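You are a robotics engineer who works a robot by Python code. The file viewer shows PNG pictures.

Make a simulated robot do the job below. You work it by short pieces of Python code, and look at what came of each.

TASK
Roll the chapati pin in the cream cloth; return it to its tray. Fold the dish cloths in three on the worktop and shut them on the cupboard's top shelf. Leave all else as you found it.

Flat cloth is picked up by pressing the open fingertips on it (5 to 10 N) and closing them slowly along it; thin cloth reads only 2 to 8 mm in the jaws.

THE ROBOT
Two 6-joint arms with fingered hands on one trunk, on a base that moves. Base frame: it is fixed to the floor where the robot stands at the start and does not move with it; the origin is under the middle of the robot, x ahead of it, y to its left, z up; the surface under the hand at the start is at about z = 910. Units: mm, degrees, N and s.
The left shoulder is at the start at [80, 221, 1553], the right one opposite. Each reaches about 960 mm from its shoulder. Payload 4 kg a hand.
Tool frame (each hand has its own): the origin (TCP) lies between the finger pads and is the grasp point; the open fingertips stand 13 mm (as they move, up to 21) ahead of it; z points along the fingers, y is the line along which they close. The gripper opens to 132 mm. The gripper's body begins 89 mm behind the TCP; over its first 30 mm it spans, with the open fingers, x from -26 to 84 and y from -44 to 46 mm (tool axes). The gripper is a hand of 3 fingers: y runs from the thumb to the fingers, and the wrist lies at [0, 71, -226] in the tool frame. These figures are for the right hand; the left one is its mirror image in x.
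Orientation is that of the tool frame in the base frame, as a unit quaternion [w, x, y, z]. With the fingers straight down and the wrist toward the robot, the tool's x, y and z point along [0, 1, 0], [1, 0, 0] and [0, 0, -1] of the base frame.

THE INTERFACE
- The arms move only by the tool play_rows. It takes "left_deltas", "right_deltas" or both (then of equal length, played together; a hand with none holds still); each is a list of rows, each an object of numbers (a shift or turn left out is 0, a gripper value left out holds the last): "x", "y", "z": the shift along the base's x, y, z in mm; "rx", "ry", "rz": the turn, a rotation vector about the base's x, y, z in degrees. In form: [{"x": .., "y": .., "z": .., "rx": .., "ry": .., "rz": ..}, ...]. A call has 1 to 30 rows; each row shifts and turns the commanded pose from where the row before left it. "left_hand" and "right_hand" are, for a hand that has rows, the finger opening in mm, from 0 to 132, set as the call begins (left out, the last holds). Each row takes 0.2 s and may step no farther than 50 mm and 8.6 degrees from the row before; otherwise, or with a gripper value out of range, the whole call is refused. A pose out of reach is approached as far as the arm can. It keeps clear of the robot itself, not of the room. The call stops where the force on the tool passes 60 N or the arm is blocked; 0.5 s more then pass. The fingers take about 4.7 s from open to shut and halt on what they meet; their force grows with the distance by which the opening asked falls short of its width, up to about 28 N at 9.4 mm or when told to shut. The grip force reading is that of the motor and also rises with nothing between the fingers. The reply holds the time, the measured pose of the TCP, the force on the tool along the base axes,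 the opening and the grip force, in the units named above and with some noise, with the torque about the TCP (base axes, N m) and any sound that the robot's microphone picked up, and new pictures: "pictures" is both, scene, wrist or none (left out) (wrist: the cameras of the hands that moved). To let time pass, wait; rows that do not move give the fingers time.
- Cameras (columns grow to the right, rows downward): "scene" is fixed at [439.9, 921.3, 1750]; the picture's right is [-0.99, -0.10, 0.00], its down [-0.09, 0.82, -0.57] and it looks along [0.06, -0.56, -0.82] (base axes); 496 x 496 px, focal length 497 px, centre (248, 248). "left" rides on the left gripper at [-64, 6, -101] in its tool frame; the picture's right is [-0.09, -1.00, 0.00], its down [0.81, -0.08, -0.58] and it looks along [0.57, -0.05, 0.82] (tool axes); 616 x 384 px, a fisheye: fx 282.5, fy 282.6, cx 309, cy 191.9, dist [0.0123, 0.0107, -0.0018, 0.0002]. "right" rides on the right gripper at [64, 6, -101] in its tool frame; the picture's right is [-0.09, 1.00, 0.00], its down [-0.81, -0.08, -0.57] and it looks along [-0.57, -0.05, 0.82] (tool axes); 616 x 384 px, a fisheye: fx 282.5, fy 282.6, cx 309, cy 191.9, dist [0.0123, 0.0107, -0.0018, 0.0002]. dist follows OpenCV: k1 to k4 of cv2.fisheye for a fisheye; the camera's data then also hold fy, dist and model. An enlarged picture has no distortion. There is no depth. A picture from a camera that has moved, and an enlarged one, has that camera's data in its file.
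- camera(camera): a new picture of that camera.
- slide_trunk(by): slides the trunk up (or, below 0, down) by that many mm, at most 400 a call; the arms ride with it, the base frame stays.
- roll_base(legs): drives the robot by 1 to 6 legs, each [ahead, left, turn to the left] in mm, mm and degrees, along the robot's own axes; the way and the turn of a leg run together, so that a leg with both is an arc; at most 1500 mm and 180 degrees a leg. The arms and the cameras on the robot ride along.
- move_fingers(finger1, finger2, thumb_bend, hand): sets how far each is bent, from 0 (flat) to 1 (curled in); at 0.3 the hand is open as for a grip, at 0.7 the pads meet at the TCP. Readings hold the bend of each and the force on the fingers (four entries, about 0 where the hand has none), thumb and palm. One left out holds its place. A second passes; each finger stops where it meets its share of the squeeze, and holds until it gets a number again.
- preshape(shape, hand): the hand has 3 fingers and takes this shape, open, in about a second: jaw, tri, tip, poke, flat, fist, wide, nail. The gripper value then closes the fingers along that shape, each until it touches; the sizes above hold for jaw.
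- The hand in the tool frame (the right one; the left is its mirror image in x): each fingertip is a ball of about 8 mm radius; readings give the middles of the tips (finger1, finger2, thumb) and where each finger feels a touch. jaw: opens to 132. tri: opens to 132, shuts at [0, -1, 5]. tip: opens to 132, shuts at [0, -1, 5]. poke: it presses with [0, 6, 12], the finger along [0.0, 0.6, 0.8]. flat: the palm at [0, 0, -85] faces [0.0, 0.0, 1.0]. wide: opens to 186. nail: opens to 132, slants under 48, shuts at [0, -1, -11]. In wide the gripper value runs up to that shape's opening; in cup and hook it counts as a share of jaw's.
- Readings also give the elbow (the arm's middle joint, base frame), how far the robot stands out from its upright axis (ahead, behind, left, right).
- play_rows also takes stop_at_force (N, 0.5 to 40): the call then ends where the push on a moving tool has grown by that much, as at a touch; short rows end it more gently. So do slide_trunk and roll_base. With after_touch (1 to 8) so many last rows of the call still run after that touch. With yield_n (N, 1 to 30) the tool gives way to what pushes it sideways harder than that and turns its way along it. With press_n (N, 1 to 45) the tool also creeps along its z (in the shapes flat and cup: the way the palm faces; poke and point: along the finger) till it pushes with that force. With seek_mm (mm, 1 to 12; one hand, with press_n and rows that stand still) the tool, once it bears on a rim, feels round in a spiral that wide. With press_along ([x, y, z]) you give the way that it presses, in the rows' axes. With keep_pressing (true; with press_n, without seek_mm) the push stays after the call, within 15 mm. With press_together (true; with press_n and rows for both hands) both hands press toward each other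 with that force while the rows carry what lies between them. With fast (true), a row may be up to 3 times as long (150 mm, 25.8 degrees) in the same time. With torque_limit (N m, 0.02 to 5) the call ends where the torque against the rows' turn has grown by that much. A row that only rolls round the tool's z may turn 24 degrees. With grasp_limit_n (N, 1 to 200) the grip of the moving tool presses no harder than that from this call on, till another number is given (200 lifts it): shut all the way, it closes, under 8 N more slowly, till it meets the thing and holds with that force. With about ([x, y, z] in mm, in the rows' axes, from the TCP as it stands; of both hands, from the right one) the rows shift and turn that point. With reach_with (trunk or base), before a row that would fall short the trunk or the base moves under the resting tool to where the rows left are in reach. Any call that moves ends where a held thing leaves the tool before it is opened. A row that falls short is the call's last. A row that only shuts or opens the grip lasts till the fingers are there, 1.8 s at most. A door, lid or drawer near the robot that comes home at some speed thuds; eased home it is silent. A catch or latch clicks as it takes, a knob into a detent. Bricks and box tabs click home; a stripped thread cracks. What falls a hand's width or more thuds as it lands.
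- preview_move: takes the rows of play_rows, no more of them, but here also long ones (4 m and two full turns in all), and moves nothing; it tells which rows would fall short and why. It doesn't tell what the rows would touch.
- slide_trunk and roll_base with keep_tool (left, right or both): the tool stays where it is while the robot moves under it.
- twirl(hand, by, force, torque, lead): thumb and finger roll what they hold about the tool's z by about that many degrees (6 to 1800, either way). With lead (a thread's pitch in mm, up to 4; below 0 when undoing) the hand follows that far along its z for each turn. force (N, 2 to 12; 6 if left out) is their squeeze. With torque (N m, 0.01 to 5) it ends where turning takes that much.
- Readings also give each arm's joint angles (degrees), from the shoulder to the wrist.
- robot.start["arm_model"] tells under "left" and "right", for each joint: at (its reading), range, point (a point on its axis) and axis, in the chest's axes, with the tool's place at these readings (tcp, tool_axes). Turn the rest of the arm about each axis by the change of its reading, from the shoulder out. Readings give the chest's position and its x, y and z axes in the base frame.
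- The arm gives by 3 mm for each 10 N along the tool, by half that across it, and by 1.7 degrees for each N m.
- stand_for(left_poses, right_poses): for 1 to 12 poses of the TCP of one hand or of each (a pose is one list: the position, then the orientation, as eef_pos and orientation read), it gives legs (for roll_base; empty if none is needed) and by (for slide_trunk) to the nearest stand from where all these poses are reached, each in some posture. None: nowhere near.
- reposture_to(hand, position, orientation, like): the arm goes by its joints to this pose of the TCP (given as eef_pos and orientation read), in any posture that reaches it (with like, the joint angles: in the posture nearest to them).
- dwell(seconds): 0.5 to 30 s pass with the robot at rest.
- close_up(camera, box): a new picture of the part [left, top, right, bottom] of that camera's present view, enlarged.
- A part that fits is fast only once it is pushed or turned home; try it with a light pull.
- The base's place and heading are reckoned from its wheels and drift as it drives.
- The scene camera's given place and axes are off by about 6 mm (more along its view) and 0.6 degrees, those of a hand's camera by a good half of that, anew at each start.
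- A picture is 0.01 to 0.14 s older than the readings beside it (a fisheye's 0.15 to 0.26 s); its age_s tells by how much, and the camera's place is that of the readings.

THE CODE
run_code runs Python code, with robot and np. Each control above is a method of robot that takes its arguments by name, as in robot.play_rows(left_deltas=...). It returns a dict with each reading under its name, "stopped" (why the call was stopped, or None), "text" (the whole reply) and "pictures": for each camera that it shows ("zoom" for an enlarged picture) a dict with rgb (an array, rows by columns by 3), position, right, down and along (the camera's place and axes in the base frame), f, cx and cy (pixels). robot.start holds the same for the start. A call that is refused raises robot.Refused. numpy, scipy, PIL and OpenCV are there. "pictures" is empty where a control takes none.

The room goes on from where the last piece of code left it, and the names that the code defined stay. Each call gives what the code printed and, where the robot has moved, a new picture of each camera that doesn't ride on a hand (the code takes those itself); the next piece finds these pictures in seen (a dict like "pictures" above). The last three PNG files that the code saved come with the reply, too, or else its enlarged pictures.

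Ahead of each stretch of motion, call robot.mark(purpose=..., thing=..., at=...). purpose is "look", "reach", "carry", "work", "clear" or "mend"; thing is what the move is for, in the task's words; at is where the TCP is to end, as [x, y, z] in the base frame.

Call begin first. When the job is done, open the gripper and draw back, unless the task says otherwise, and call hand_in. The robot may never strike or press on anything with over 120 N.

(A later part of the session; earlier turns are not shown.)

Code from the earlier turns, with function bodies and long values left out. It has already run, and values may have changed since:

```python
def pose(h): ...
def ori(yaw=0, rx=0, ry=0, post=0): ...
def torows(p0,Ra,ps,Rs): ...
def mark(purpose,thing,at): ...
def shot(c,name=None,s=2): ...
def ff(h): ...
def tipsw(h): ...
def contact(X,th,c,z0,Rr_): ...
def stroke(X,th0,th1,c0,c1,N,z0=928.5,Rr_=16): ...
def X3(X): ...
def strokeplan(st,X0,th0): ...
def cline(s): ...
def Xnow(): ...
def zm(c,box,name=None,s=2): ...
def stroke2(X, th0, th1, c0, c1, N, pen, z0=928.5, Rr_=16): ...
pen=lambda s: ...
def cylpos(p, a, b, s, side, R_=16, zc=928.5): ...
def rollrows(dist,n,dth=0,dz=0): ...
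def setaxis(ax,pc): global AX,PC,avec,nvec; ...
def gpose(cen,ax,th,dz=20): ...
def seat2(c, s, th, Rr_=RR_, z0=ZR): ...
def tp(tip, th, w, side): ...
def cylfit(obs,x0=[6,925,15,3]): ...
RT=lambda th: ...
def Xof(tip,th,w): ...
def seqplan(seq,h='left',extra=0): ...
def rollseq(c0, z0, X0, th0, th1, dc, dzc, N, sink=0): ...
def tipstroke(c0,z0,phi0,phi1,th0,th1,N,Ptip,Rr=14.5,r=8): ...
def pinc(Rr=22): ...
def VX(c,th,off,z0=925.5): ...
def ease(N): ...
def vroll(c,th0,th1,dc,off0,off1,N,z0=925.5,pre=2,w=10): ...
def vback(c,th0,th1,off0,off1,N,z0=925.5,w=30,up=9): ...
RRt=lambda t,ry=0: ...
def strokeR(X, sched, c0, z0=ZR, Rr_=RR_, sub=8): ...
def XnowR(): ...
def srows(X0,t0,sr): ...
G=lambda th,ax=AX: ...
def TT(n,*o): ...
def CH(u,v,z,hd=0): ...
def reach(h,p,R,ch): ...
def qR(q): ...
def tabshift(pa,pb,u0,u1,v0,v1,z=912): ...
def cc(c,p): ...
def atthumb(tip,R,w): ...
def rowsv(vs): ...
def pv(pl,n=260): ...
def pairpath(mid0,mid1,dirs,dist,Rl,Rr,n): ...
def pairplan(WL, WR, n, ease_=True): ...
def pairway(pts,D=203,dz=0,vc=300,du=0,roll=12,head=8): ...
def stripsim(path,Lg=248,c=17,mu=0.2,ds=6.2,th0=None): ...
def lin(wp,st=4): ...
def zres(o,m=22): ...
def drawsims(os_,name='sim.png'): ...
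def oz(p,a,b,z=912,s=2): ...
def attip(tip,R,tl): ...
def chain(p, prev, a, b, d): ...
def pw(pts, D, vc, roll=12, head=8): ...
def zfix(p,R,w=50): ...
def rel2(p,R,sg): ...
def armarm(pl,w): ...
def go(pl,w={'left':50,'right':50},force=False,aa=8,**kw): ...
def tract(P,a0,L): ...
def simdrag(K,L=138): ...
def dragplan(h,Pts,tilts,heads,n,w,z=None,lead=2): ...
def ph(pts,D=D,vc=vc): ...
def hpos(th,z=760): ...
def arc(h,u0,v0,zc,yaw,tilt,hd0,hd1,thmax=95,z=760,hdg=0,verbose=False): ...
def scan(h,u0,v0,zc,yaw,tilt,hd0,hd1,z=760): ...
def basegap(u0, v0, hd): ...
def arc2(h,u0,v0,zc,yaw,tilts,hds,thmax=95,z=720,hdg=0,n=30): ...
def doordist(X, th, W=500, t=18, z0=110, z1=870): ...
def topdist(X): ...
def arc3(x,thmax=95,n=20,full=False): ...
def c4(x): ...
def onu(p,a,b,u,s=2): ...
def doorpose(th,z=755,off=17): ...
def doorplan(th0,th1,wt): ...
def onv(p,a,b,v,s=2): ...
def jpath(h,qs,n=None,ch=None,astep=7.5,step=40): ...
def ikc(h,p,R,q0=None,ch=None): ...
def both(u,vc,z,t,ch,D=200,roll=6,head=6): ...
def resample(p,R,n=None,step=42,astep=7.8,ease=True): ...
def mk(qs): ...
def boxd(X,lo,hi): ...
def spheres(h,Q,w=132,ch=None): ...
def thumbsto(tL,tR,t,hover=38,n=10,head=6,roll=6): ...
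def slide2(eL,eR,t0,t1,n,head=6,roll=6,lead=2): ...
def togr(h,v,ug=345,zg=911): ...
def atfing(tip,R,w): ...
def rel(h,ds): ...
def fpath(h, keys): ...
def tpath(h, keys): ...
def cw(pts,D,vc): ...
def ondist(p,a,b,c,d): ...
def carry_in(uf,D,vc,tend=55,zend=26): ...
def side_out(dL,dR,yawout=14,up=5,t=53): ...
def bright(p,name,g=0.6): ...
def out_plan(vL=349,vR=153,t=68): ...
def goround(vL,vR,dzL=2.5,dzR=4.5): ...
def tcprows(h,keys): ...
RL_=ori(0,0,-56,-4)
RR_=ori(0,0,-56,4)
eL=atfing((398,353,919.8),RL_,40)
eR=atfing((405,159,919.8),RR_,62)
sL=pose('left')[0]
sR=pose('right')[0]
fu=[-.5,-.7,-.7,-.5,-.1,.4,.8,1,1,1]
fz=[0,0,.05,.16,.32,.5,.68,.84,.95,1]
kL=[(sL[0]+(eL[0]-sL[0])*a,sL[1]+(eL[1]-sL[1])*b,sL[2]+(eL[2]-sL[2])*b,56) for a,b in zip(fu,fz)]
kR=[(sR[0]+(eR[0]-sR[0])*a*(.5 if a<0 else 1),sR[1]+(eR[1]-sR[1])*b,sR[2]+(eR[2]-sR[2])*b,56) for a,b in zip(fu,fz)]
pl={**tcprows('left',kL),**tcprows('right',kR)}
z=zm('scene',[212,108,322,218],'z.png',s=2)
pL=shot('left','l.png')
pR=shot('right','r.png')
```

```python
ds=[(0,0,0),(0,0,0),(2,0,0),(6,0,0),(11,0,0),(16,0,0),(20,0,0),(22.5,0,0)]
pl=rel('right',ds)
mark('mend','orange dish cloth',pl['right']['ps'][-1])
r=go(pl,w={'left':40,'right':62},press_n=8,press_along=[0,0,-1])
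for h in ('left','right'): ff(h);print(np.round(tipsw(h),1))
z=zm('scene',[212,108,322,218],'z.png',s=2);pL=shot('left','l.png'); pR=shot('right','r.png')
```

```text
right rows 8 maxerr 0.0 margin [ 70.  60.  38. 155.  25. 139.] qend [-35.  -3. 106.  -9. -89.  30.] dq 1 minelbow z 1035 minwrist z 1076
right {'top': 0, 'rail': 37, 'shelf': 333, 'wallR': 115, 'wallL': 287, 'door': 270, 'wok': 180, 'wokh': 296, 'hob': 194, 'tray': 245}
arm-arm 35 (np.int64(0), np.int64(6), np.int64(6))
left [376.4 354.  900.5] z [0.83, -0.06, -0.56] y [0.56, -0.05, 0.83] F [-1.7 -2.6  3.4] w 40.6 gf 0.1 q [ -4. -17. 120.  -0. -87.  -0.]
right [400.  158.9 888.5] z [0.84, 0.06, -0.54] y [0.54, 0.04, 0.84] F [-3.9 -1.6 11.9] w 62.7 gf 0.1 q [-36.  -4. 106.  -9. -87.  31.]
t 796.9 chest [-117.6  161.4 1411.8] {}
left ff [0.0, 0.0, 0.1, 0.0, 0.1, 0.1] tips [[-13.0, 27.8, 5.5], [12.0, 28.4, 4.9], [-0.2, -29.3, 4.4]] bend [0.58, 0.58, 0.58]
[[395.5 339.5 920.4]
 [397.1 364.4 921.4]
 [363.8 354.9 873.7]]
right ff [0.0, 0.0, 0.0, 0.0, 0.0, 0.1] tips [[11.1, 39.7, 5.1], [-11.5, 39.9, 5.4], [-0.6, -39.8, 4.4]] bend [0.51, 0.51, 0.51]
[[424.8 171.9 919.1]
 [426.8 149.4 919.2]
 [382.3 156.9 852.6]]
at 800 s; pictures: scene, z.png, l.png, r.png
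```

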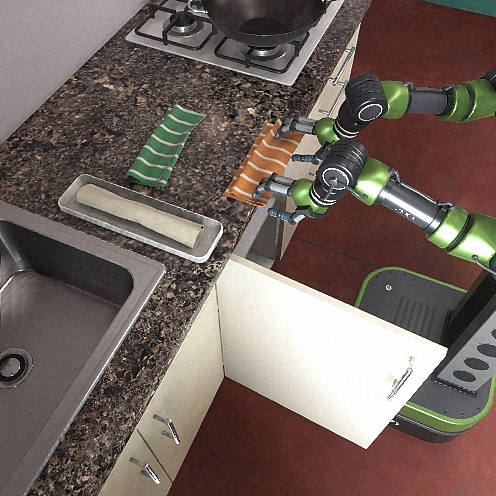

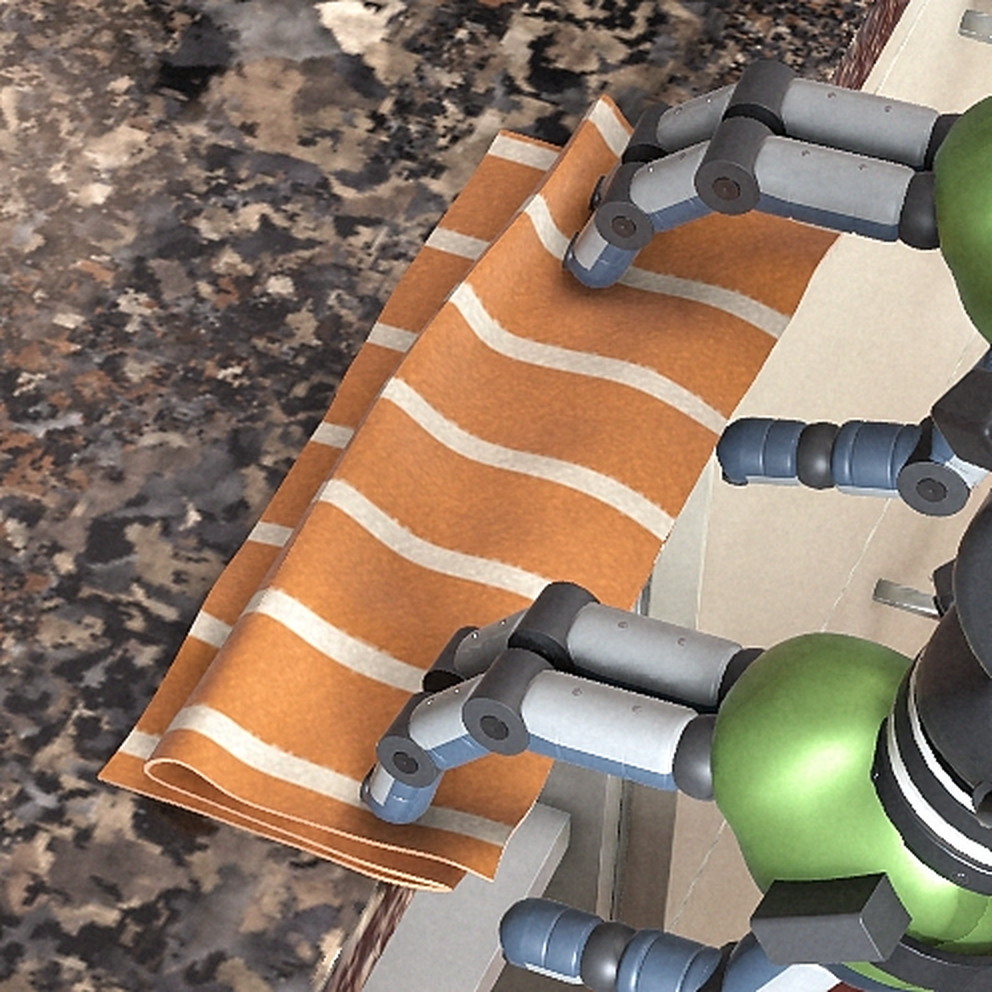

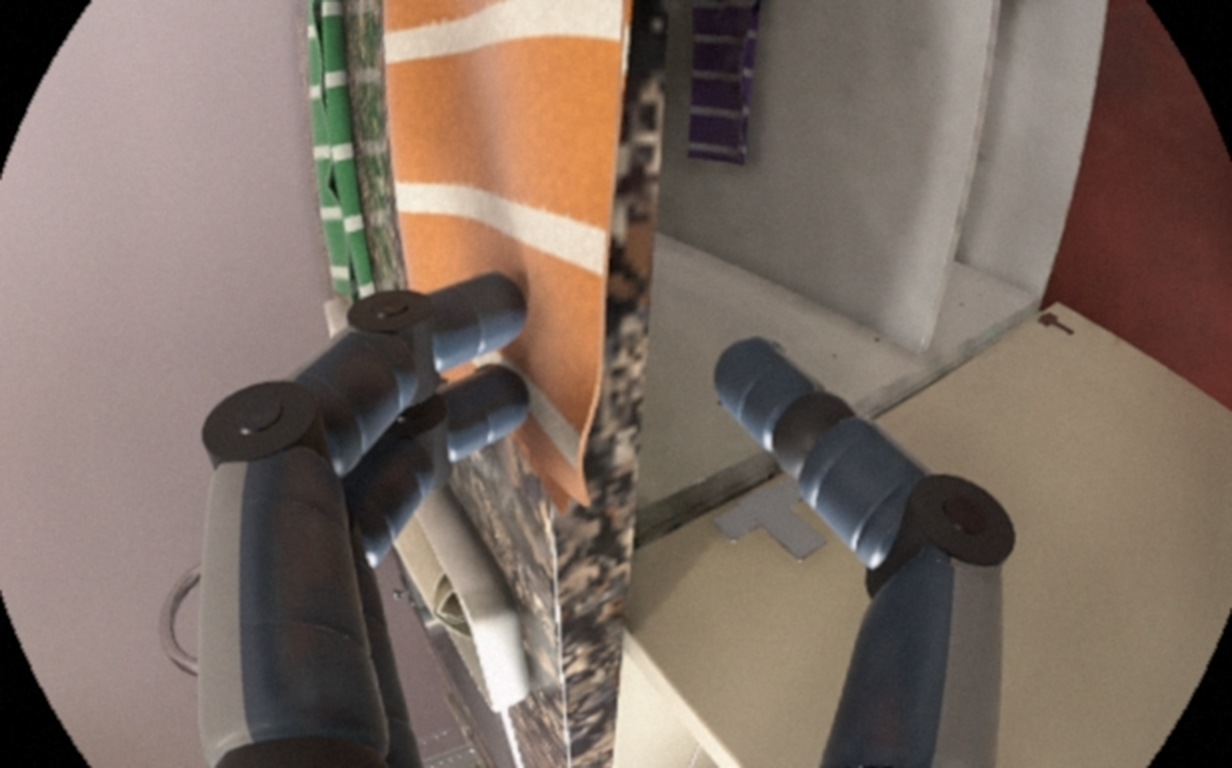

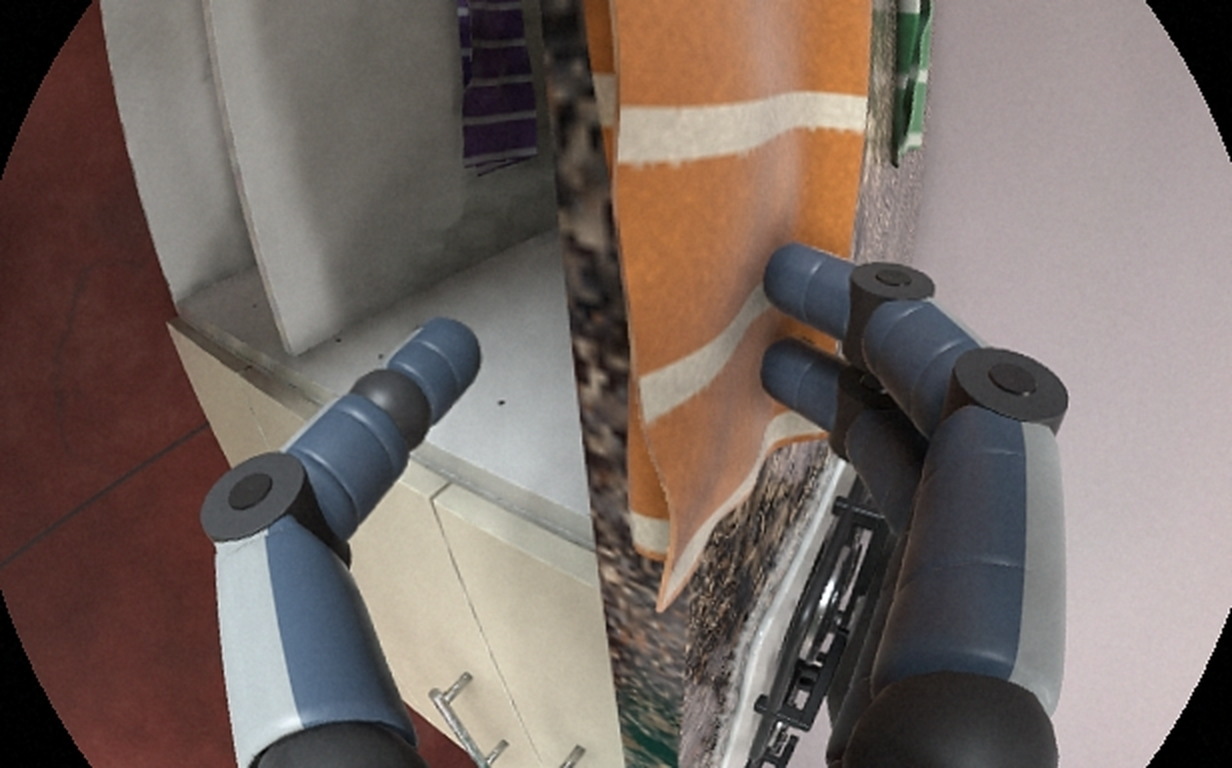

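```python
pl={**fpath('left',[(396,352,925,56,40),(397,352,929,56,40),(400,353,931,56,40),(403,353,930,56,40),(404,353,928,56,40)]),
    **fpath('right',[(426,160,932,55,62),(425,160,941,55,62),(419,160,945,56,62),(410,160,944,56,62),(405,160,941,56,62)])}
mark('reach','orange dish cloth',pl['right']['ps'][-1])
r=go(pl,w={'left':40,'right':62})
for h in ('left','right'): ff(h);print(np.round(tipsw(h),1))
z=zm('scene',[212,108,322,218],'z.png',s=2);pL=shot('left','l.png'); pR=shot('right','r.png')
```

```text
thumb [[363.0, 878.0], [364.0, 882.0], [367.0, 884.0], [370.0, 883.0], [371.0, 881.0]]
thumb [[380.0, 868.0], [379.0, 877.0], [374.0, 880.0], [365.0, 879.0], [360.0, 876.0]]
left rows 5 maxerr 0.0 margin [103.  50.  26. 164.  26. 171.] qend [ -4. -15. 120.   0. -89.  -1.] dq 1 minelbow z 1040 minwrist z 1089
right rows 5 maxerr 0.1 margin [ 70.  61.  35. 155.  21. 140.] qend [-37.  -5. 112.  -9. -93.  32.] dq 2 minelbow z 1035 minwrist z 1090
left {'top': 3, 'rail': 56, 'shelf': 360, 'wallR': 290, 'wallL': 129, 'door': 123, 'wok': 352, 'wokh': 503, 'hob': 373, 'tray': 88}
right {'top': 3, 'rail': 47, 'shelf': 346, 'wallR': 120, 'wallL': 291, 'door': 274, 'wok': 176, 'wokh': 296, 'hob': 195, 'tray': 246}
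arm-arm 36 (np.int64(3), np.int64(6), np.int64(6))
left [385.4 354.1 906.2] z [0.83, -0.06, -0.56] y [0.56, -0.04, 0.83] F [-1.9 -2.   2.4] w 41.1 gf 0.0 q [ -4. -16. 120.   0. -89.   0.]
right [380.8 157.2 904.7] z [0.82, 0.05, -0.58] y [0.57, 0.04, 0.82] F [-0.2 -1.9 -3.3] w 61.5 gf 0.0 q [-37.  -5. 111.  -8. -94.  32.]
t 801.9 chest [-115.2  161.4 1411.7] {}
left ff [0.0, 0.0, 0.0, 0.1, 0.0, 0.1] tips [[-13.0, 27.8, 5.5], [12.0, 28.4, 4.9], [-0.2, -29.3, 4.4]] bend [0.58, 0.58, 0.58]
[[404.6 339.9 926.2]
 [406.1 364.8 927. ]
 [372.8 354.7 879.4]]
right ff [0.0, 0.0, 0.1, 0.1, 0.0, 0.1] tips [[12.3, 39.4, 6.5], [-12.1, 39.4, 5.1], [-0.6, -39.8, 4.4]] bend [0.51, 0.51, 0.51]
[[407.9 171.4 933.1]
 [408.4 147.  934. ]
 [361.5 155.2 869.6]]
at 802 s; pictures: scene, z.png, l.png, r.png
```

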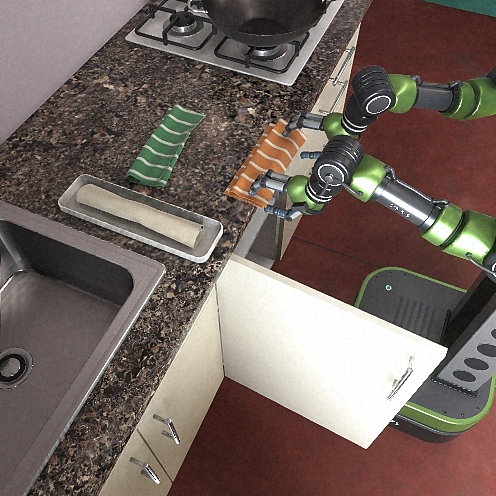

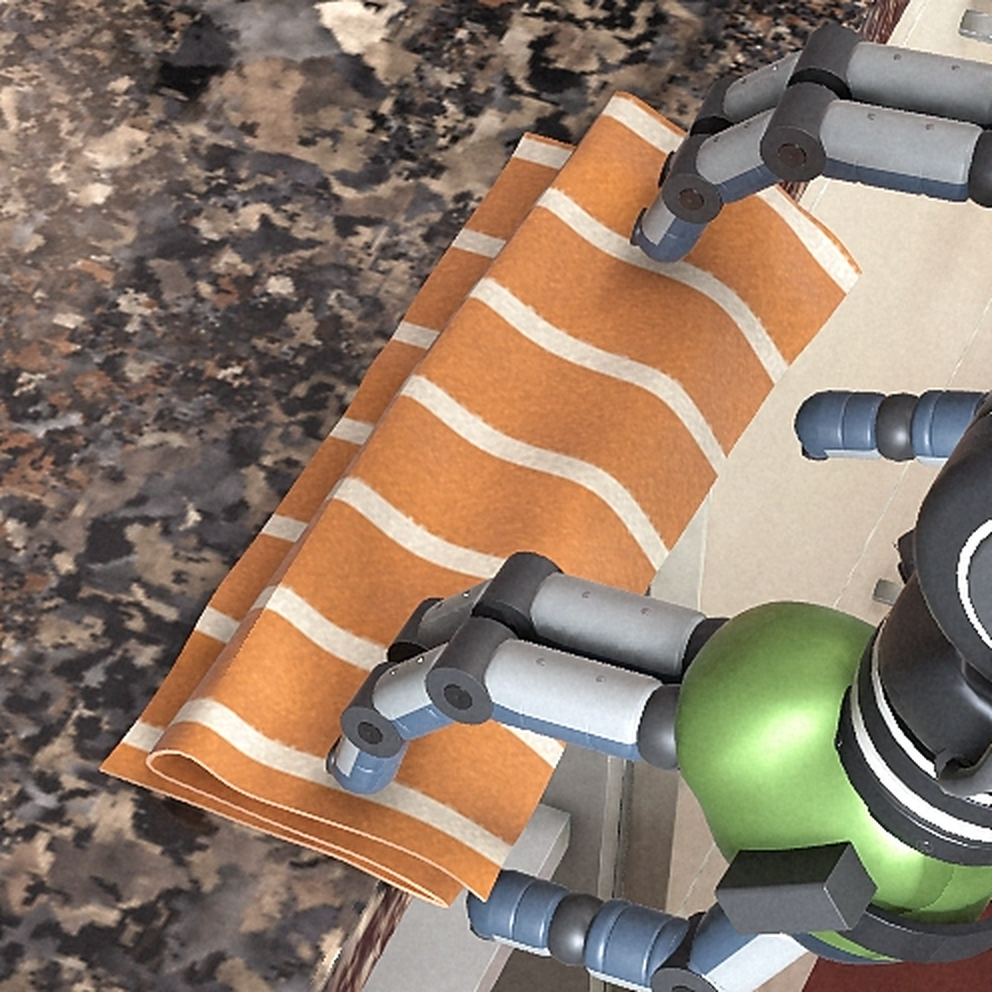

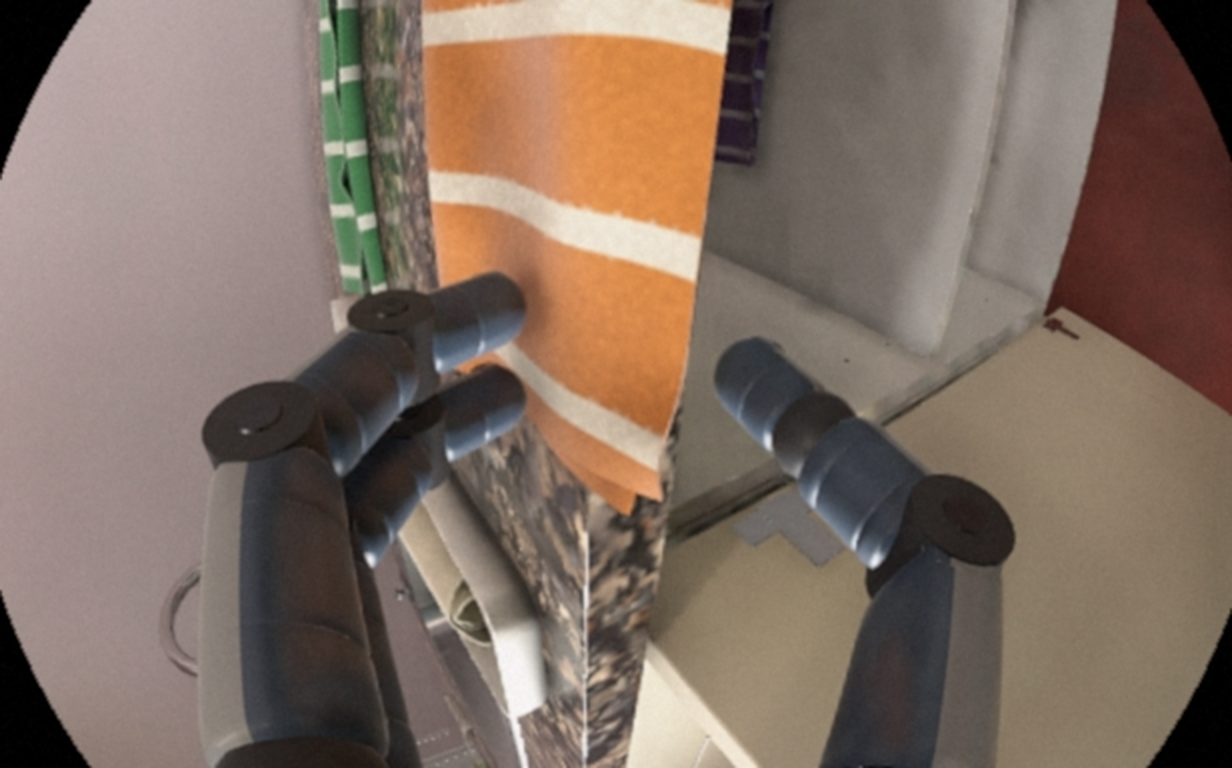

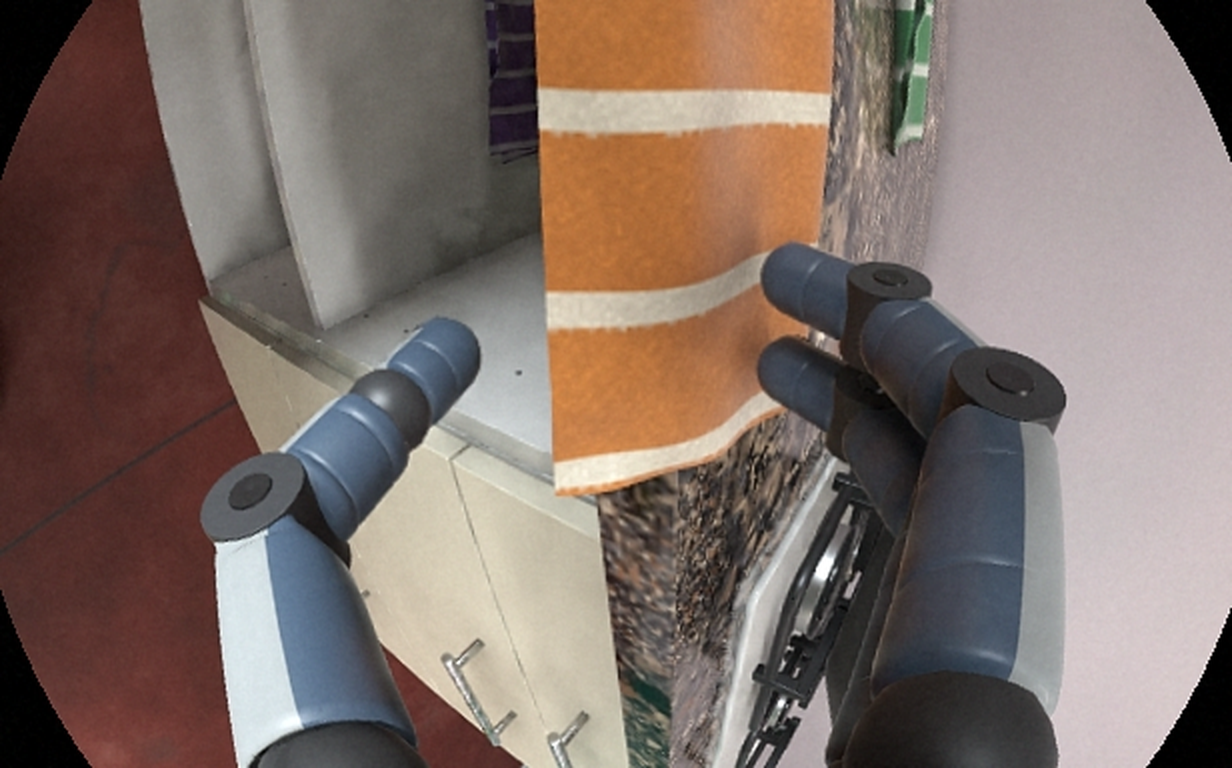

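```python
TT('stripe R2 hem',(z,781,373,2),(pR,547,312,2))
TT('stripe R3 hem',(z,720,452,2),(pR,539,110,2))
TT('R corner',(z,861,270,2),(pR,557,494,2))
TT('L corner',(z,487,902,2),(pL,660,499,2))
TT('L fold',(z,447,906,2),(pL,628,514,2))
TT('L stripe1 hem',(z,506,856,2),(pL,661,455,2))
TT('L stripe2 hem',(z,561,755,2),(pL,698,260,2))
print('far hem L',oz(z,100,770,914),'far hem R',oz(z,527,133,914))
print('far fold L',oz(z,148,760,920),'far fold R',oz(z,620,93,922))
```

```text
stripe R2 hem [373.1 164.9 892.1] [0.6 0.6]
stripe R3 hem [374.4 205.6 896.7] [2.6 2.6]
R corner [367.7 118.  892.1] [0. 0.]
L corner [369.1 375.6 905.7] [1.3 1.3]
L fold [375.9 383.7 909.2] [1.8 1.8]
L stripe1 hem [369.4 362.4 907.5] [1.9 1.9]
L stripe2 hem [371.3 323.  902.3] [1.8 1.8]
far hem L [470. 382. 914.] far hem R [463. 129. 914.]
far fold L [458. 379. 920.] far fold R [443. 112. 922.]
at 802 s; pictures: none, as the robot has not moved
```

```python
T_=[56,56.5,58,60,62.5,65,68,71,73,74]
kL=[(u,353,zz,t,w) for (u,zz,w),t in zip([(403.5,926.5,36),(401.5,925.5,30),(400.5,924,30),(400,921.5,30),(400,920,30),(399.5,919.3,30),(398,919.3,30),(396.5,919.3,30),(395,919.3,30),(394.5,919.3,30)],T_)]
kR=[(u,159,zz,t,w) for (u,zz,w),t in zip([(406,932.5,57),(403,930,51),(401,926.5,45.5),(400,923,40),(400,920.5,34.5),(399.5,919.3,30),(398,919.3,30),(396.5,919.3,30),(395,919.3,30),(394.5,919.3,30)],T_)]
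pl={**fpath('left',kL),**fpath('right',kR)}
mark('reach','orange dish cloth',pl['right']['ps'][-1])
r=go(pl,w={'left':30,'right':30},lh=30,rh=30)
for h in ('left','right'): ff(h);print(np.round(tipsw(h),1))
z=zm('scene',[212,108,322,218],'z.png',s=2);pL=shot('left','l.png'); pR=shot('right','r.png')
```

```text
thumb [[373.0, 883.0], [375.0, 887.0], [375.0, 885.0], [376.0, 881.0], [377.0, 879.0], [379.0, 877.0], [379.0, 876.0], [380.0, 875.0], [380.0, 874.0], [381.0, 874.0]]
thumb [[364.0, 872.0], [365.0, 874.0], [367.0, 874.0], [371.0, 874.0], [375.0, 875.0], [379.0, 877.0], [379.0, 876.0], [380.0, 875.0], [380.0, 874.0], [381.0, 874.0]]
left rows 10 maxerr 0.2 margin [103.  42.  27. 163.  26. 171.] qend [ -4. -24. 116.   1. -58.  -1.] dq 5 minelbow z 1040 minwrist z 1029
right rows 10 maxerr 0.2 margin [ 65.  54.  36. 142.  23. 130.] qend [-42. -12. 107. -22. -69.  42.] dq 4 minelbow z 1035 minwrist z 1029
left {'top': -1, 'rail': 54, 'shelf': 352, 'wallR': 288, 'wallL': 127, 'door': 103, 'wok': 352, 'wokh': 502, 'hob': 372, 'tray': 88}
right {'top': -2, 'rail': 54, 'shelf': 352, 'wallR': 117, 'wallL': 297, 'door': 267, 'wok': 194, 'wokh': 299, 'hob': 205, 'tray': 255}
arm-arm 37 (np.int64(3), np.int64(6), np.int64(6))
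left [383.2 354.3 898.8] z [0.96, -0.07, -0.28] y [0.28, -0.02, 0.96] F [-1.3 -3.2  4.4] w 30.4 gf 0.0 q [ -4. -24. 116.   0. -58.  -1.]
right [382.9 158.1 899. ] z [0.96, 0.07, -0.27] y [0.27, 0.02, 0.96] F [ 0.6 -2.6 -2.2] w 29.8 gf 0.2 q [-42. -12. 107. -22. -69.  42.]
t 804.4 chest [-115.9  161.2 1411.8] {}
left ff [0.0, 0.1, 0.0, 0.0, 0.0, 0.1] tips [[-11.3, 24.0, 6.2], [12.2, 23.8, 5.0], [0.0, -23.7, 4.2]] bend [0.6, 0.6, 0.61]
[[394.9 342.1 920.1]
 [395.4 365.6 920.3]
 [380.6 354.6 874.9]]
right ff [0.1, 0.0, 0.1, 0.0, 0.0, 0.0] tips [[12.5, 23.9, 6.2], [-12.6, 23.7, 5.1], [0.4, -23.5, 3.3]] bend [0.61, 0.6, 0.61]
[[394.6 171.3 920.3]
 [395.1 146.2 920.3]
 [379.6 158.3 875.5]]
at 804 s; pictures: scene, z.png, l.png, r.png
```

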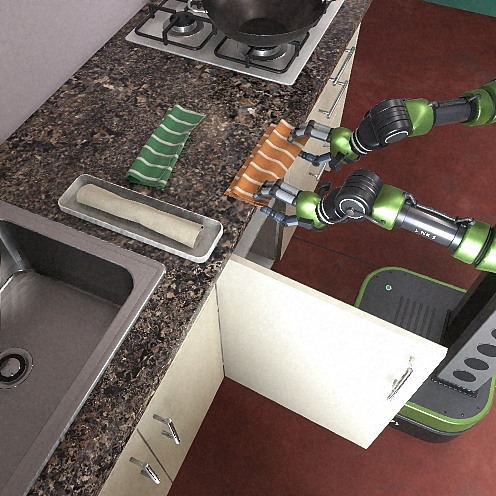

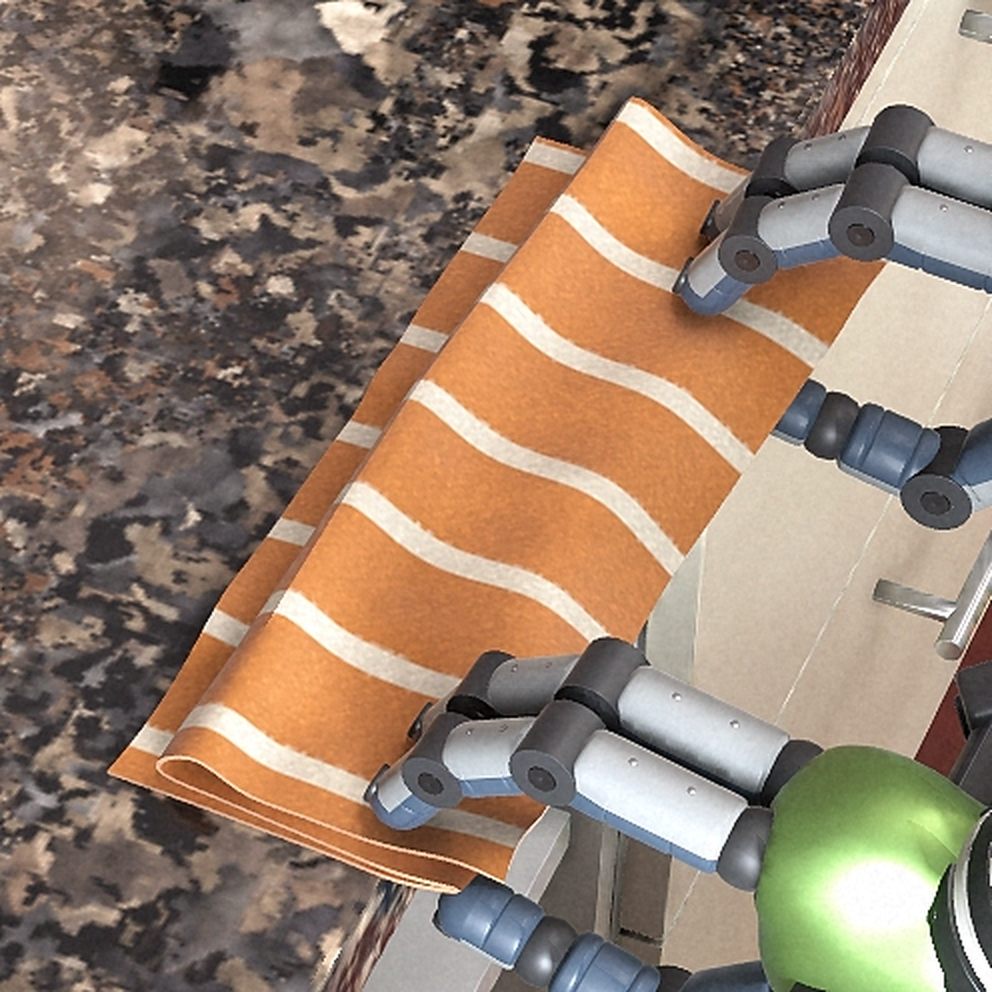

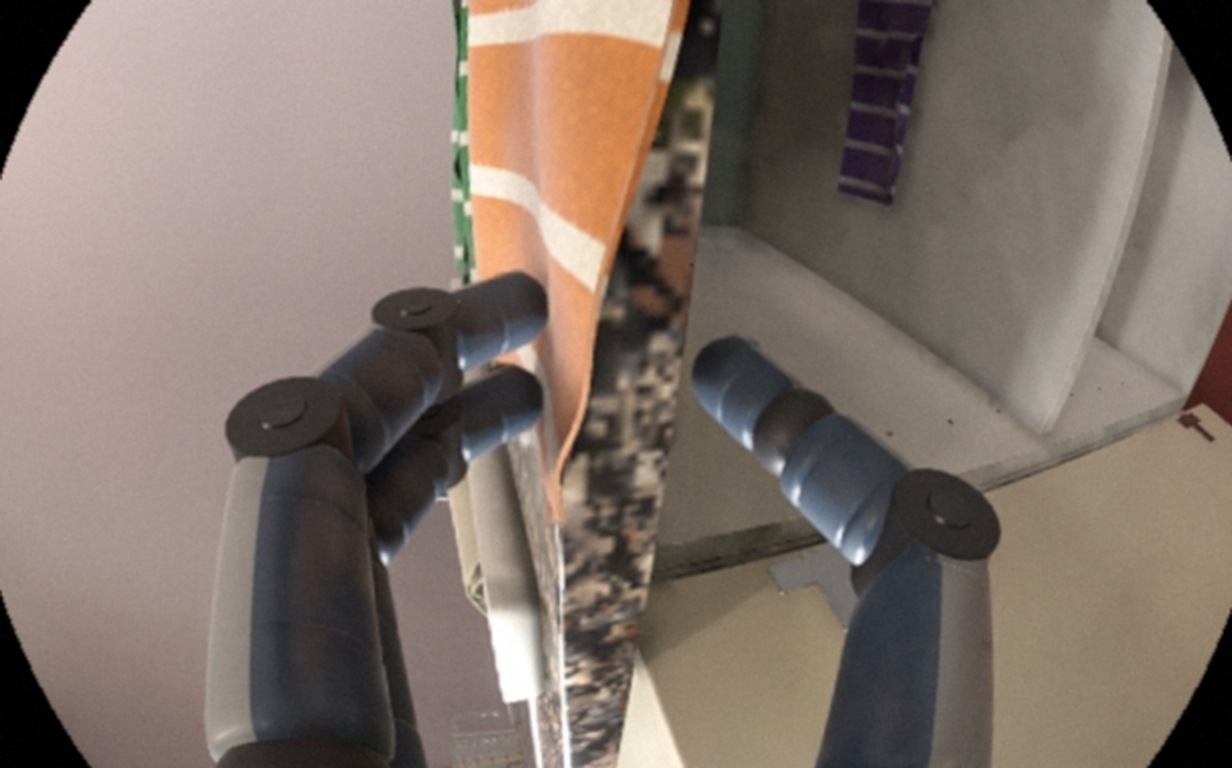

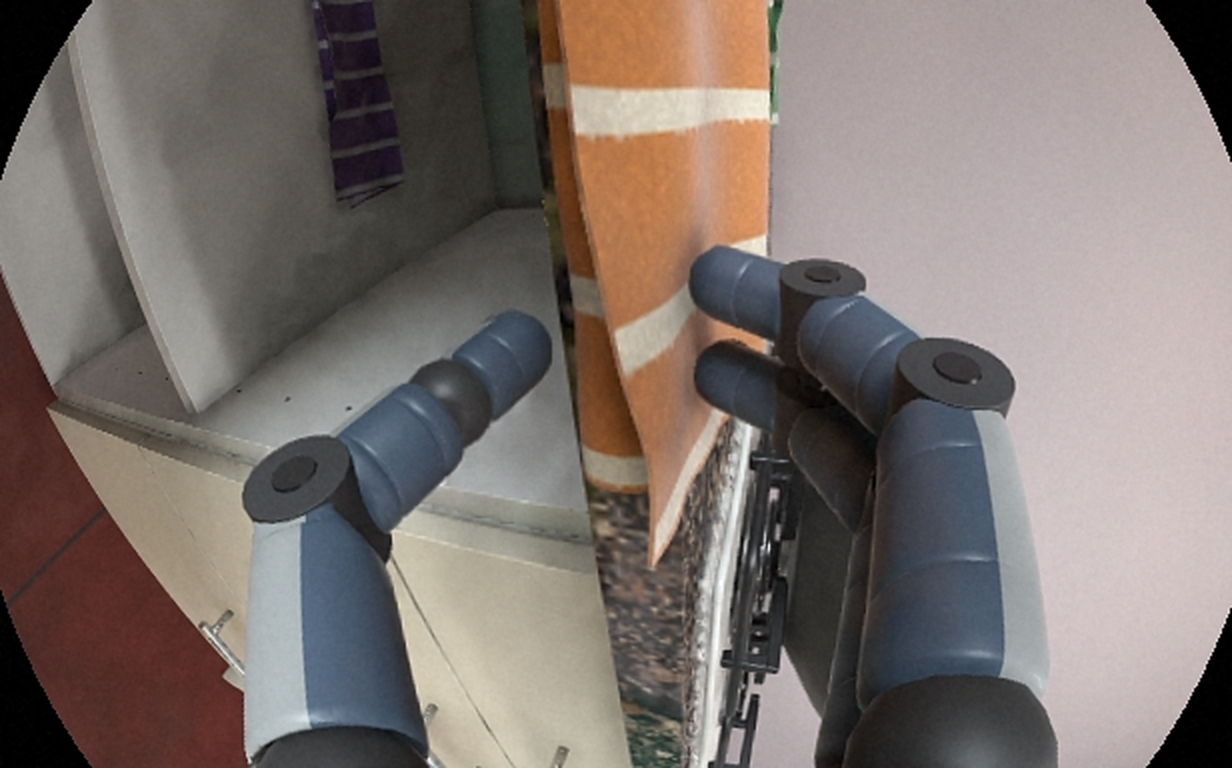

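```python
for v in (166,170,174): print('fold s2',np.round(onv(pR,572,296,v),1))
for v in (125,130,135): print('fold s1',np.round(onv(pR,583,465,v),1))
for v in (206,210,214): print('fold s3',np.round(onv(pR,544,85,v),1))
TT('stripe R2 hem',(z,822,358,2),(pR,620,355,2))
zr=zm('right',[240,100,400,300],'zr.png',s=2)
```

```text
fold s2 [390.2 166.  886. ]
fold s2 [381. 170. 890.]
fold s2 [371.8 174.  893.9]
fold s1 [380.9 125.  887.3]
fold s1 [375.3 130.  889.9]
fold s1 [369.6 135.  892.5]
fold s3 [1238.3  206.   513.1]
fold s3 [725.5 210.  738. ]
fold s3 [212.7 214.  962.9]
stripe R2 hem [361.7 167.9 905.7] [0.1 0.1]
at 804 s; pictures: zr.png
```

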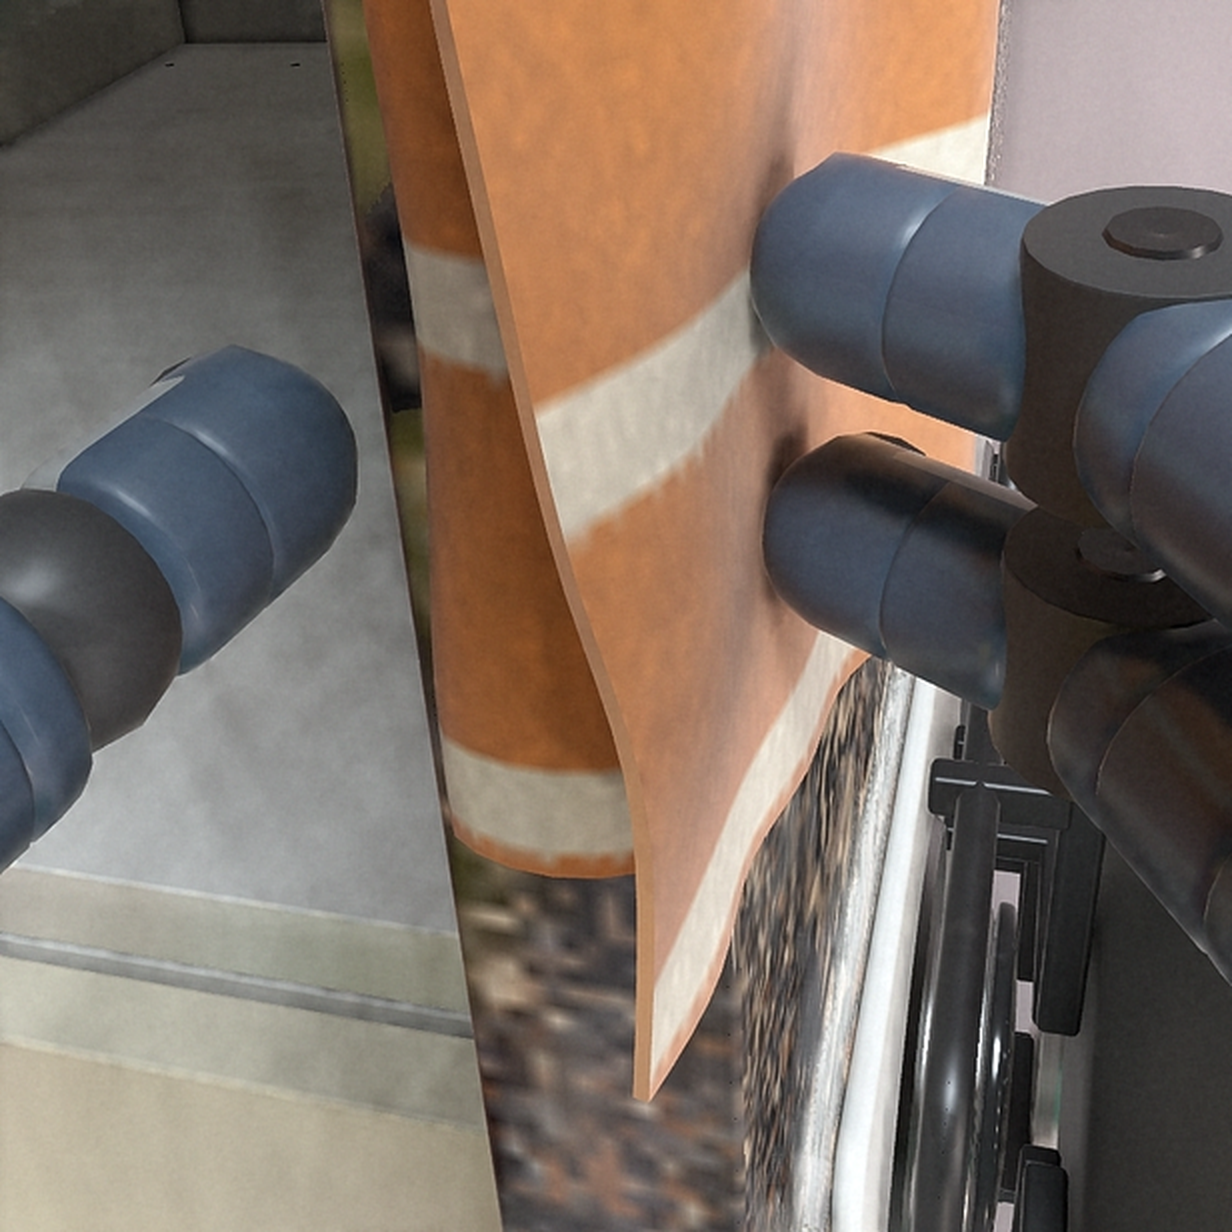

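```python
dz=[2.0,4.6,7.3,10.0,12.5,14.2,15,15]
duR=[0,-.3,-.8,-1.5,-2.8,-4.5,-6,-7];duL=[-.4,-1.1,-1.8,-2.6,-3.8,-5.3,-6.6,-7.5]
pl={**rel('left',[(a,0,b) for a,b in zip(duL,dz)]),**rel('right',[(a,0,b) for a,b in zip(duR,dz)])}
mark('reach','orange dish cloth',pl['right']['ps'][-1])
r=go(pl,w={'left':10,'right':10},lh=0,rh=0)
for h in ('left','right'): ff(h);print(np.round(tipsw(h),1))
z=zm('scene',[212,108,322,218],'z.png',s=2);pL=shot('left','l.png'); pR=shot('right','r.png')
```

```text
left rows 8 maxerr 0.0 margin [104.  41.  28. 163.  55. 170.] qend [ -3. -25. 119.   1. -60.  -1.] dq 1 minelbow z 1054 minwrist z 1031
right rows 8 maxerr 0.0 margin [ 64.  53.  37. 142.  44. 130.] qend [-43. -13. 110. -22. -71.  42.] dq 1 minelbow z 1037 minwrist z 1031
left {'top': -9, 'rail': 57, 'shelf': 362, 'wallR': 290, 'wallL': 126, 'door': 103, 'wok': 366, 'wokh': 514, 'hob': 383, 'tray': 90}
right {'top': -8, 'rail': 57, 'shelf': 362, 'wallR': 117, 'wallL': 298, 'door': 268, 'wok': 199, 'wokh': 304, 'hob': 208, 'tray': 259}
arm-arm 38 (np.int64(7), np.int64(6), np.int64(6))
left [375.3 353.4 914.1] z [0.96, -0.07, -0.28] y [0.28, -0.02, 0.96] F [-1.7 -3.3  3.3] w 0.0 gf 28.1 q [ -4. -26. 120.   0. -60.  -0.]
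right [375.6 158.6 914.5] z [0.96, 0.07, -0.27] y [0.27, 0.01, 0.96] F [-0.2 -1.4 -1.1] w 0.0 gf 28.4 q [-43. -13. 111. -22. -71.  42.]
t 806.7 chest [-116.4  161.3 1411.8] {}
left ff [0.1, 0.1, 0.0, 0.0, 0.0, 0.0] tips [[-11.6, 9.5, 7.4], [12.1, 9.1, 6.0], [0.3, -5.6, 4.8]] bend [0.69, 0.69, 0.7]
[[384.1 341.1 921.2]
 [384.4 364.8 921.2]
 [378.4 353.4 907.4]]
right ff [0.0, 0.1, 0.1, 0.0, 0.0, 0.1] tips [[12.7, 10.0, 7.2], [-12.0, 8.8, 6.3], [-0.2, -6.5, 4.7]] bend [0.68, 0.69, 0.7]
[[384.3 171.9 922.2]
 [384.8 147.2 921.2]
 [378.3 158.6 907. ]]
at 807 s; pictures: scene, z.png, l.png, r.png
```

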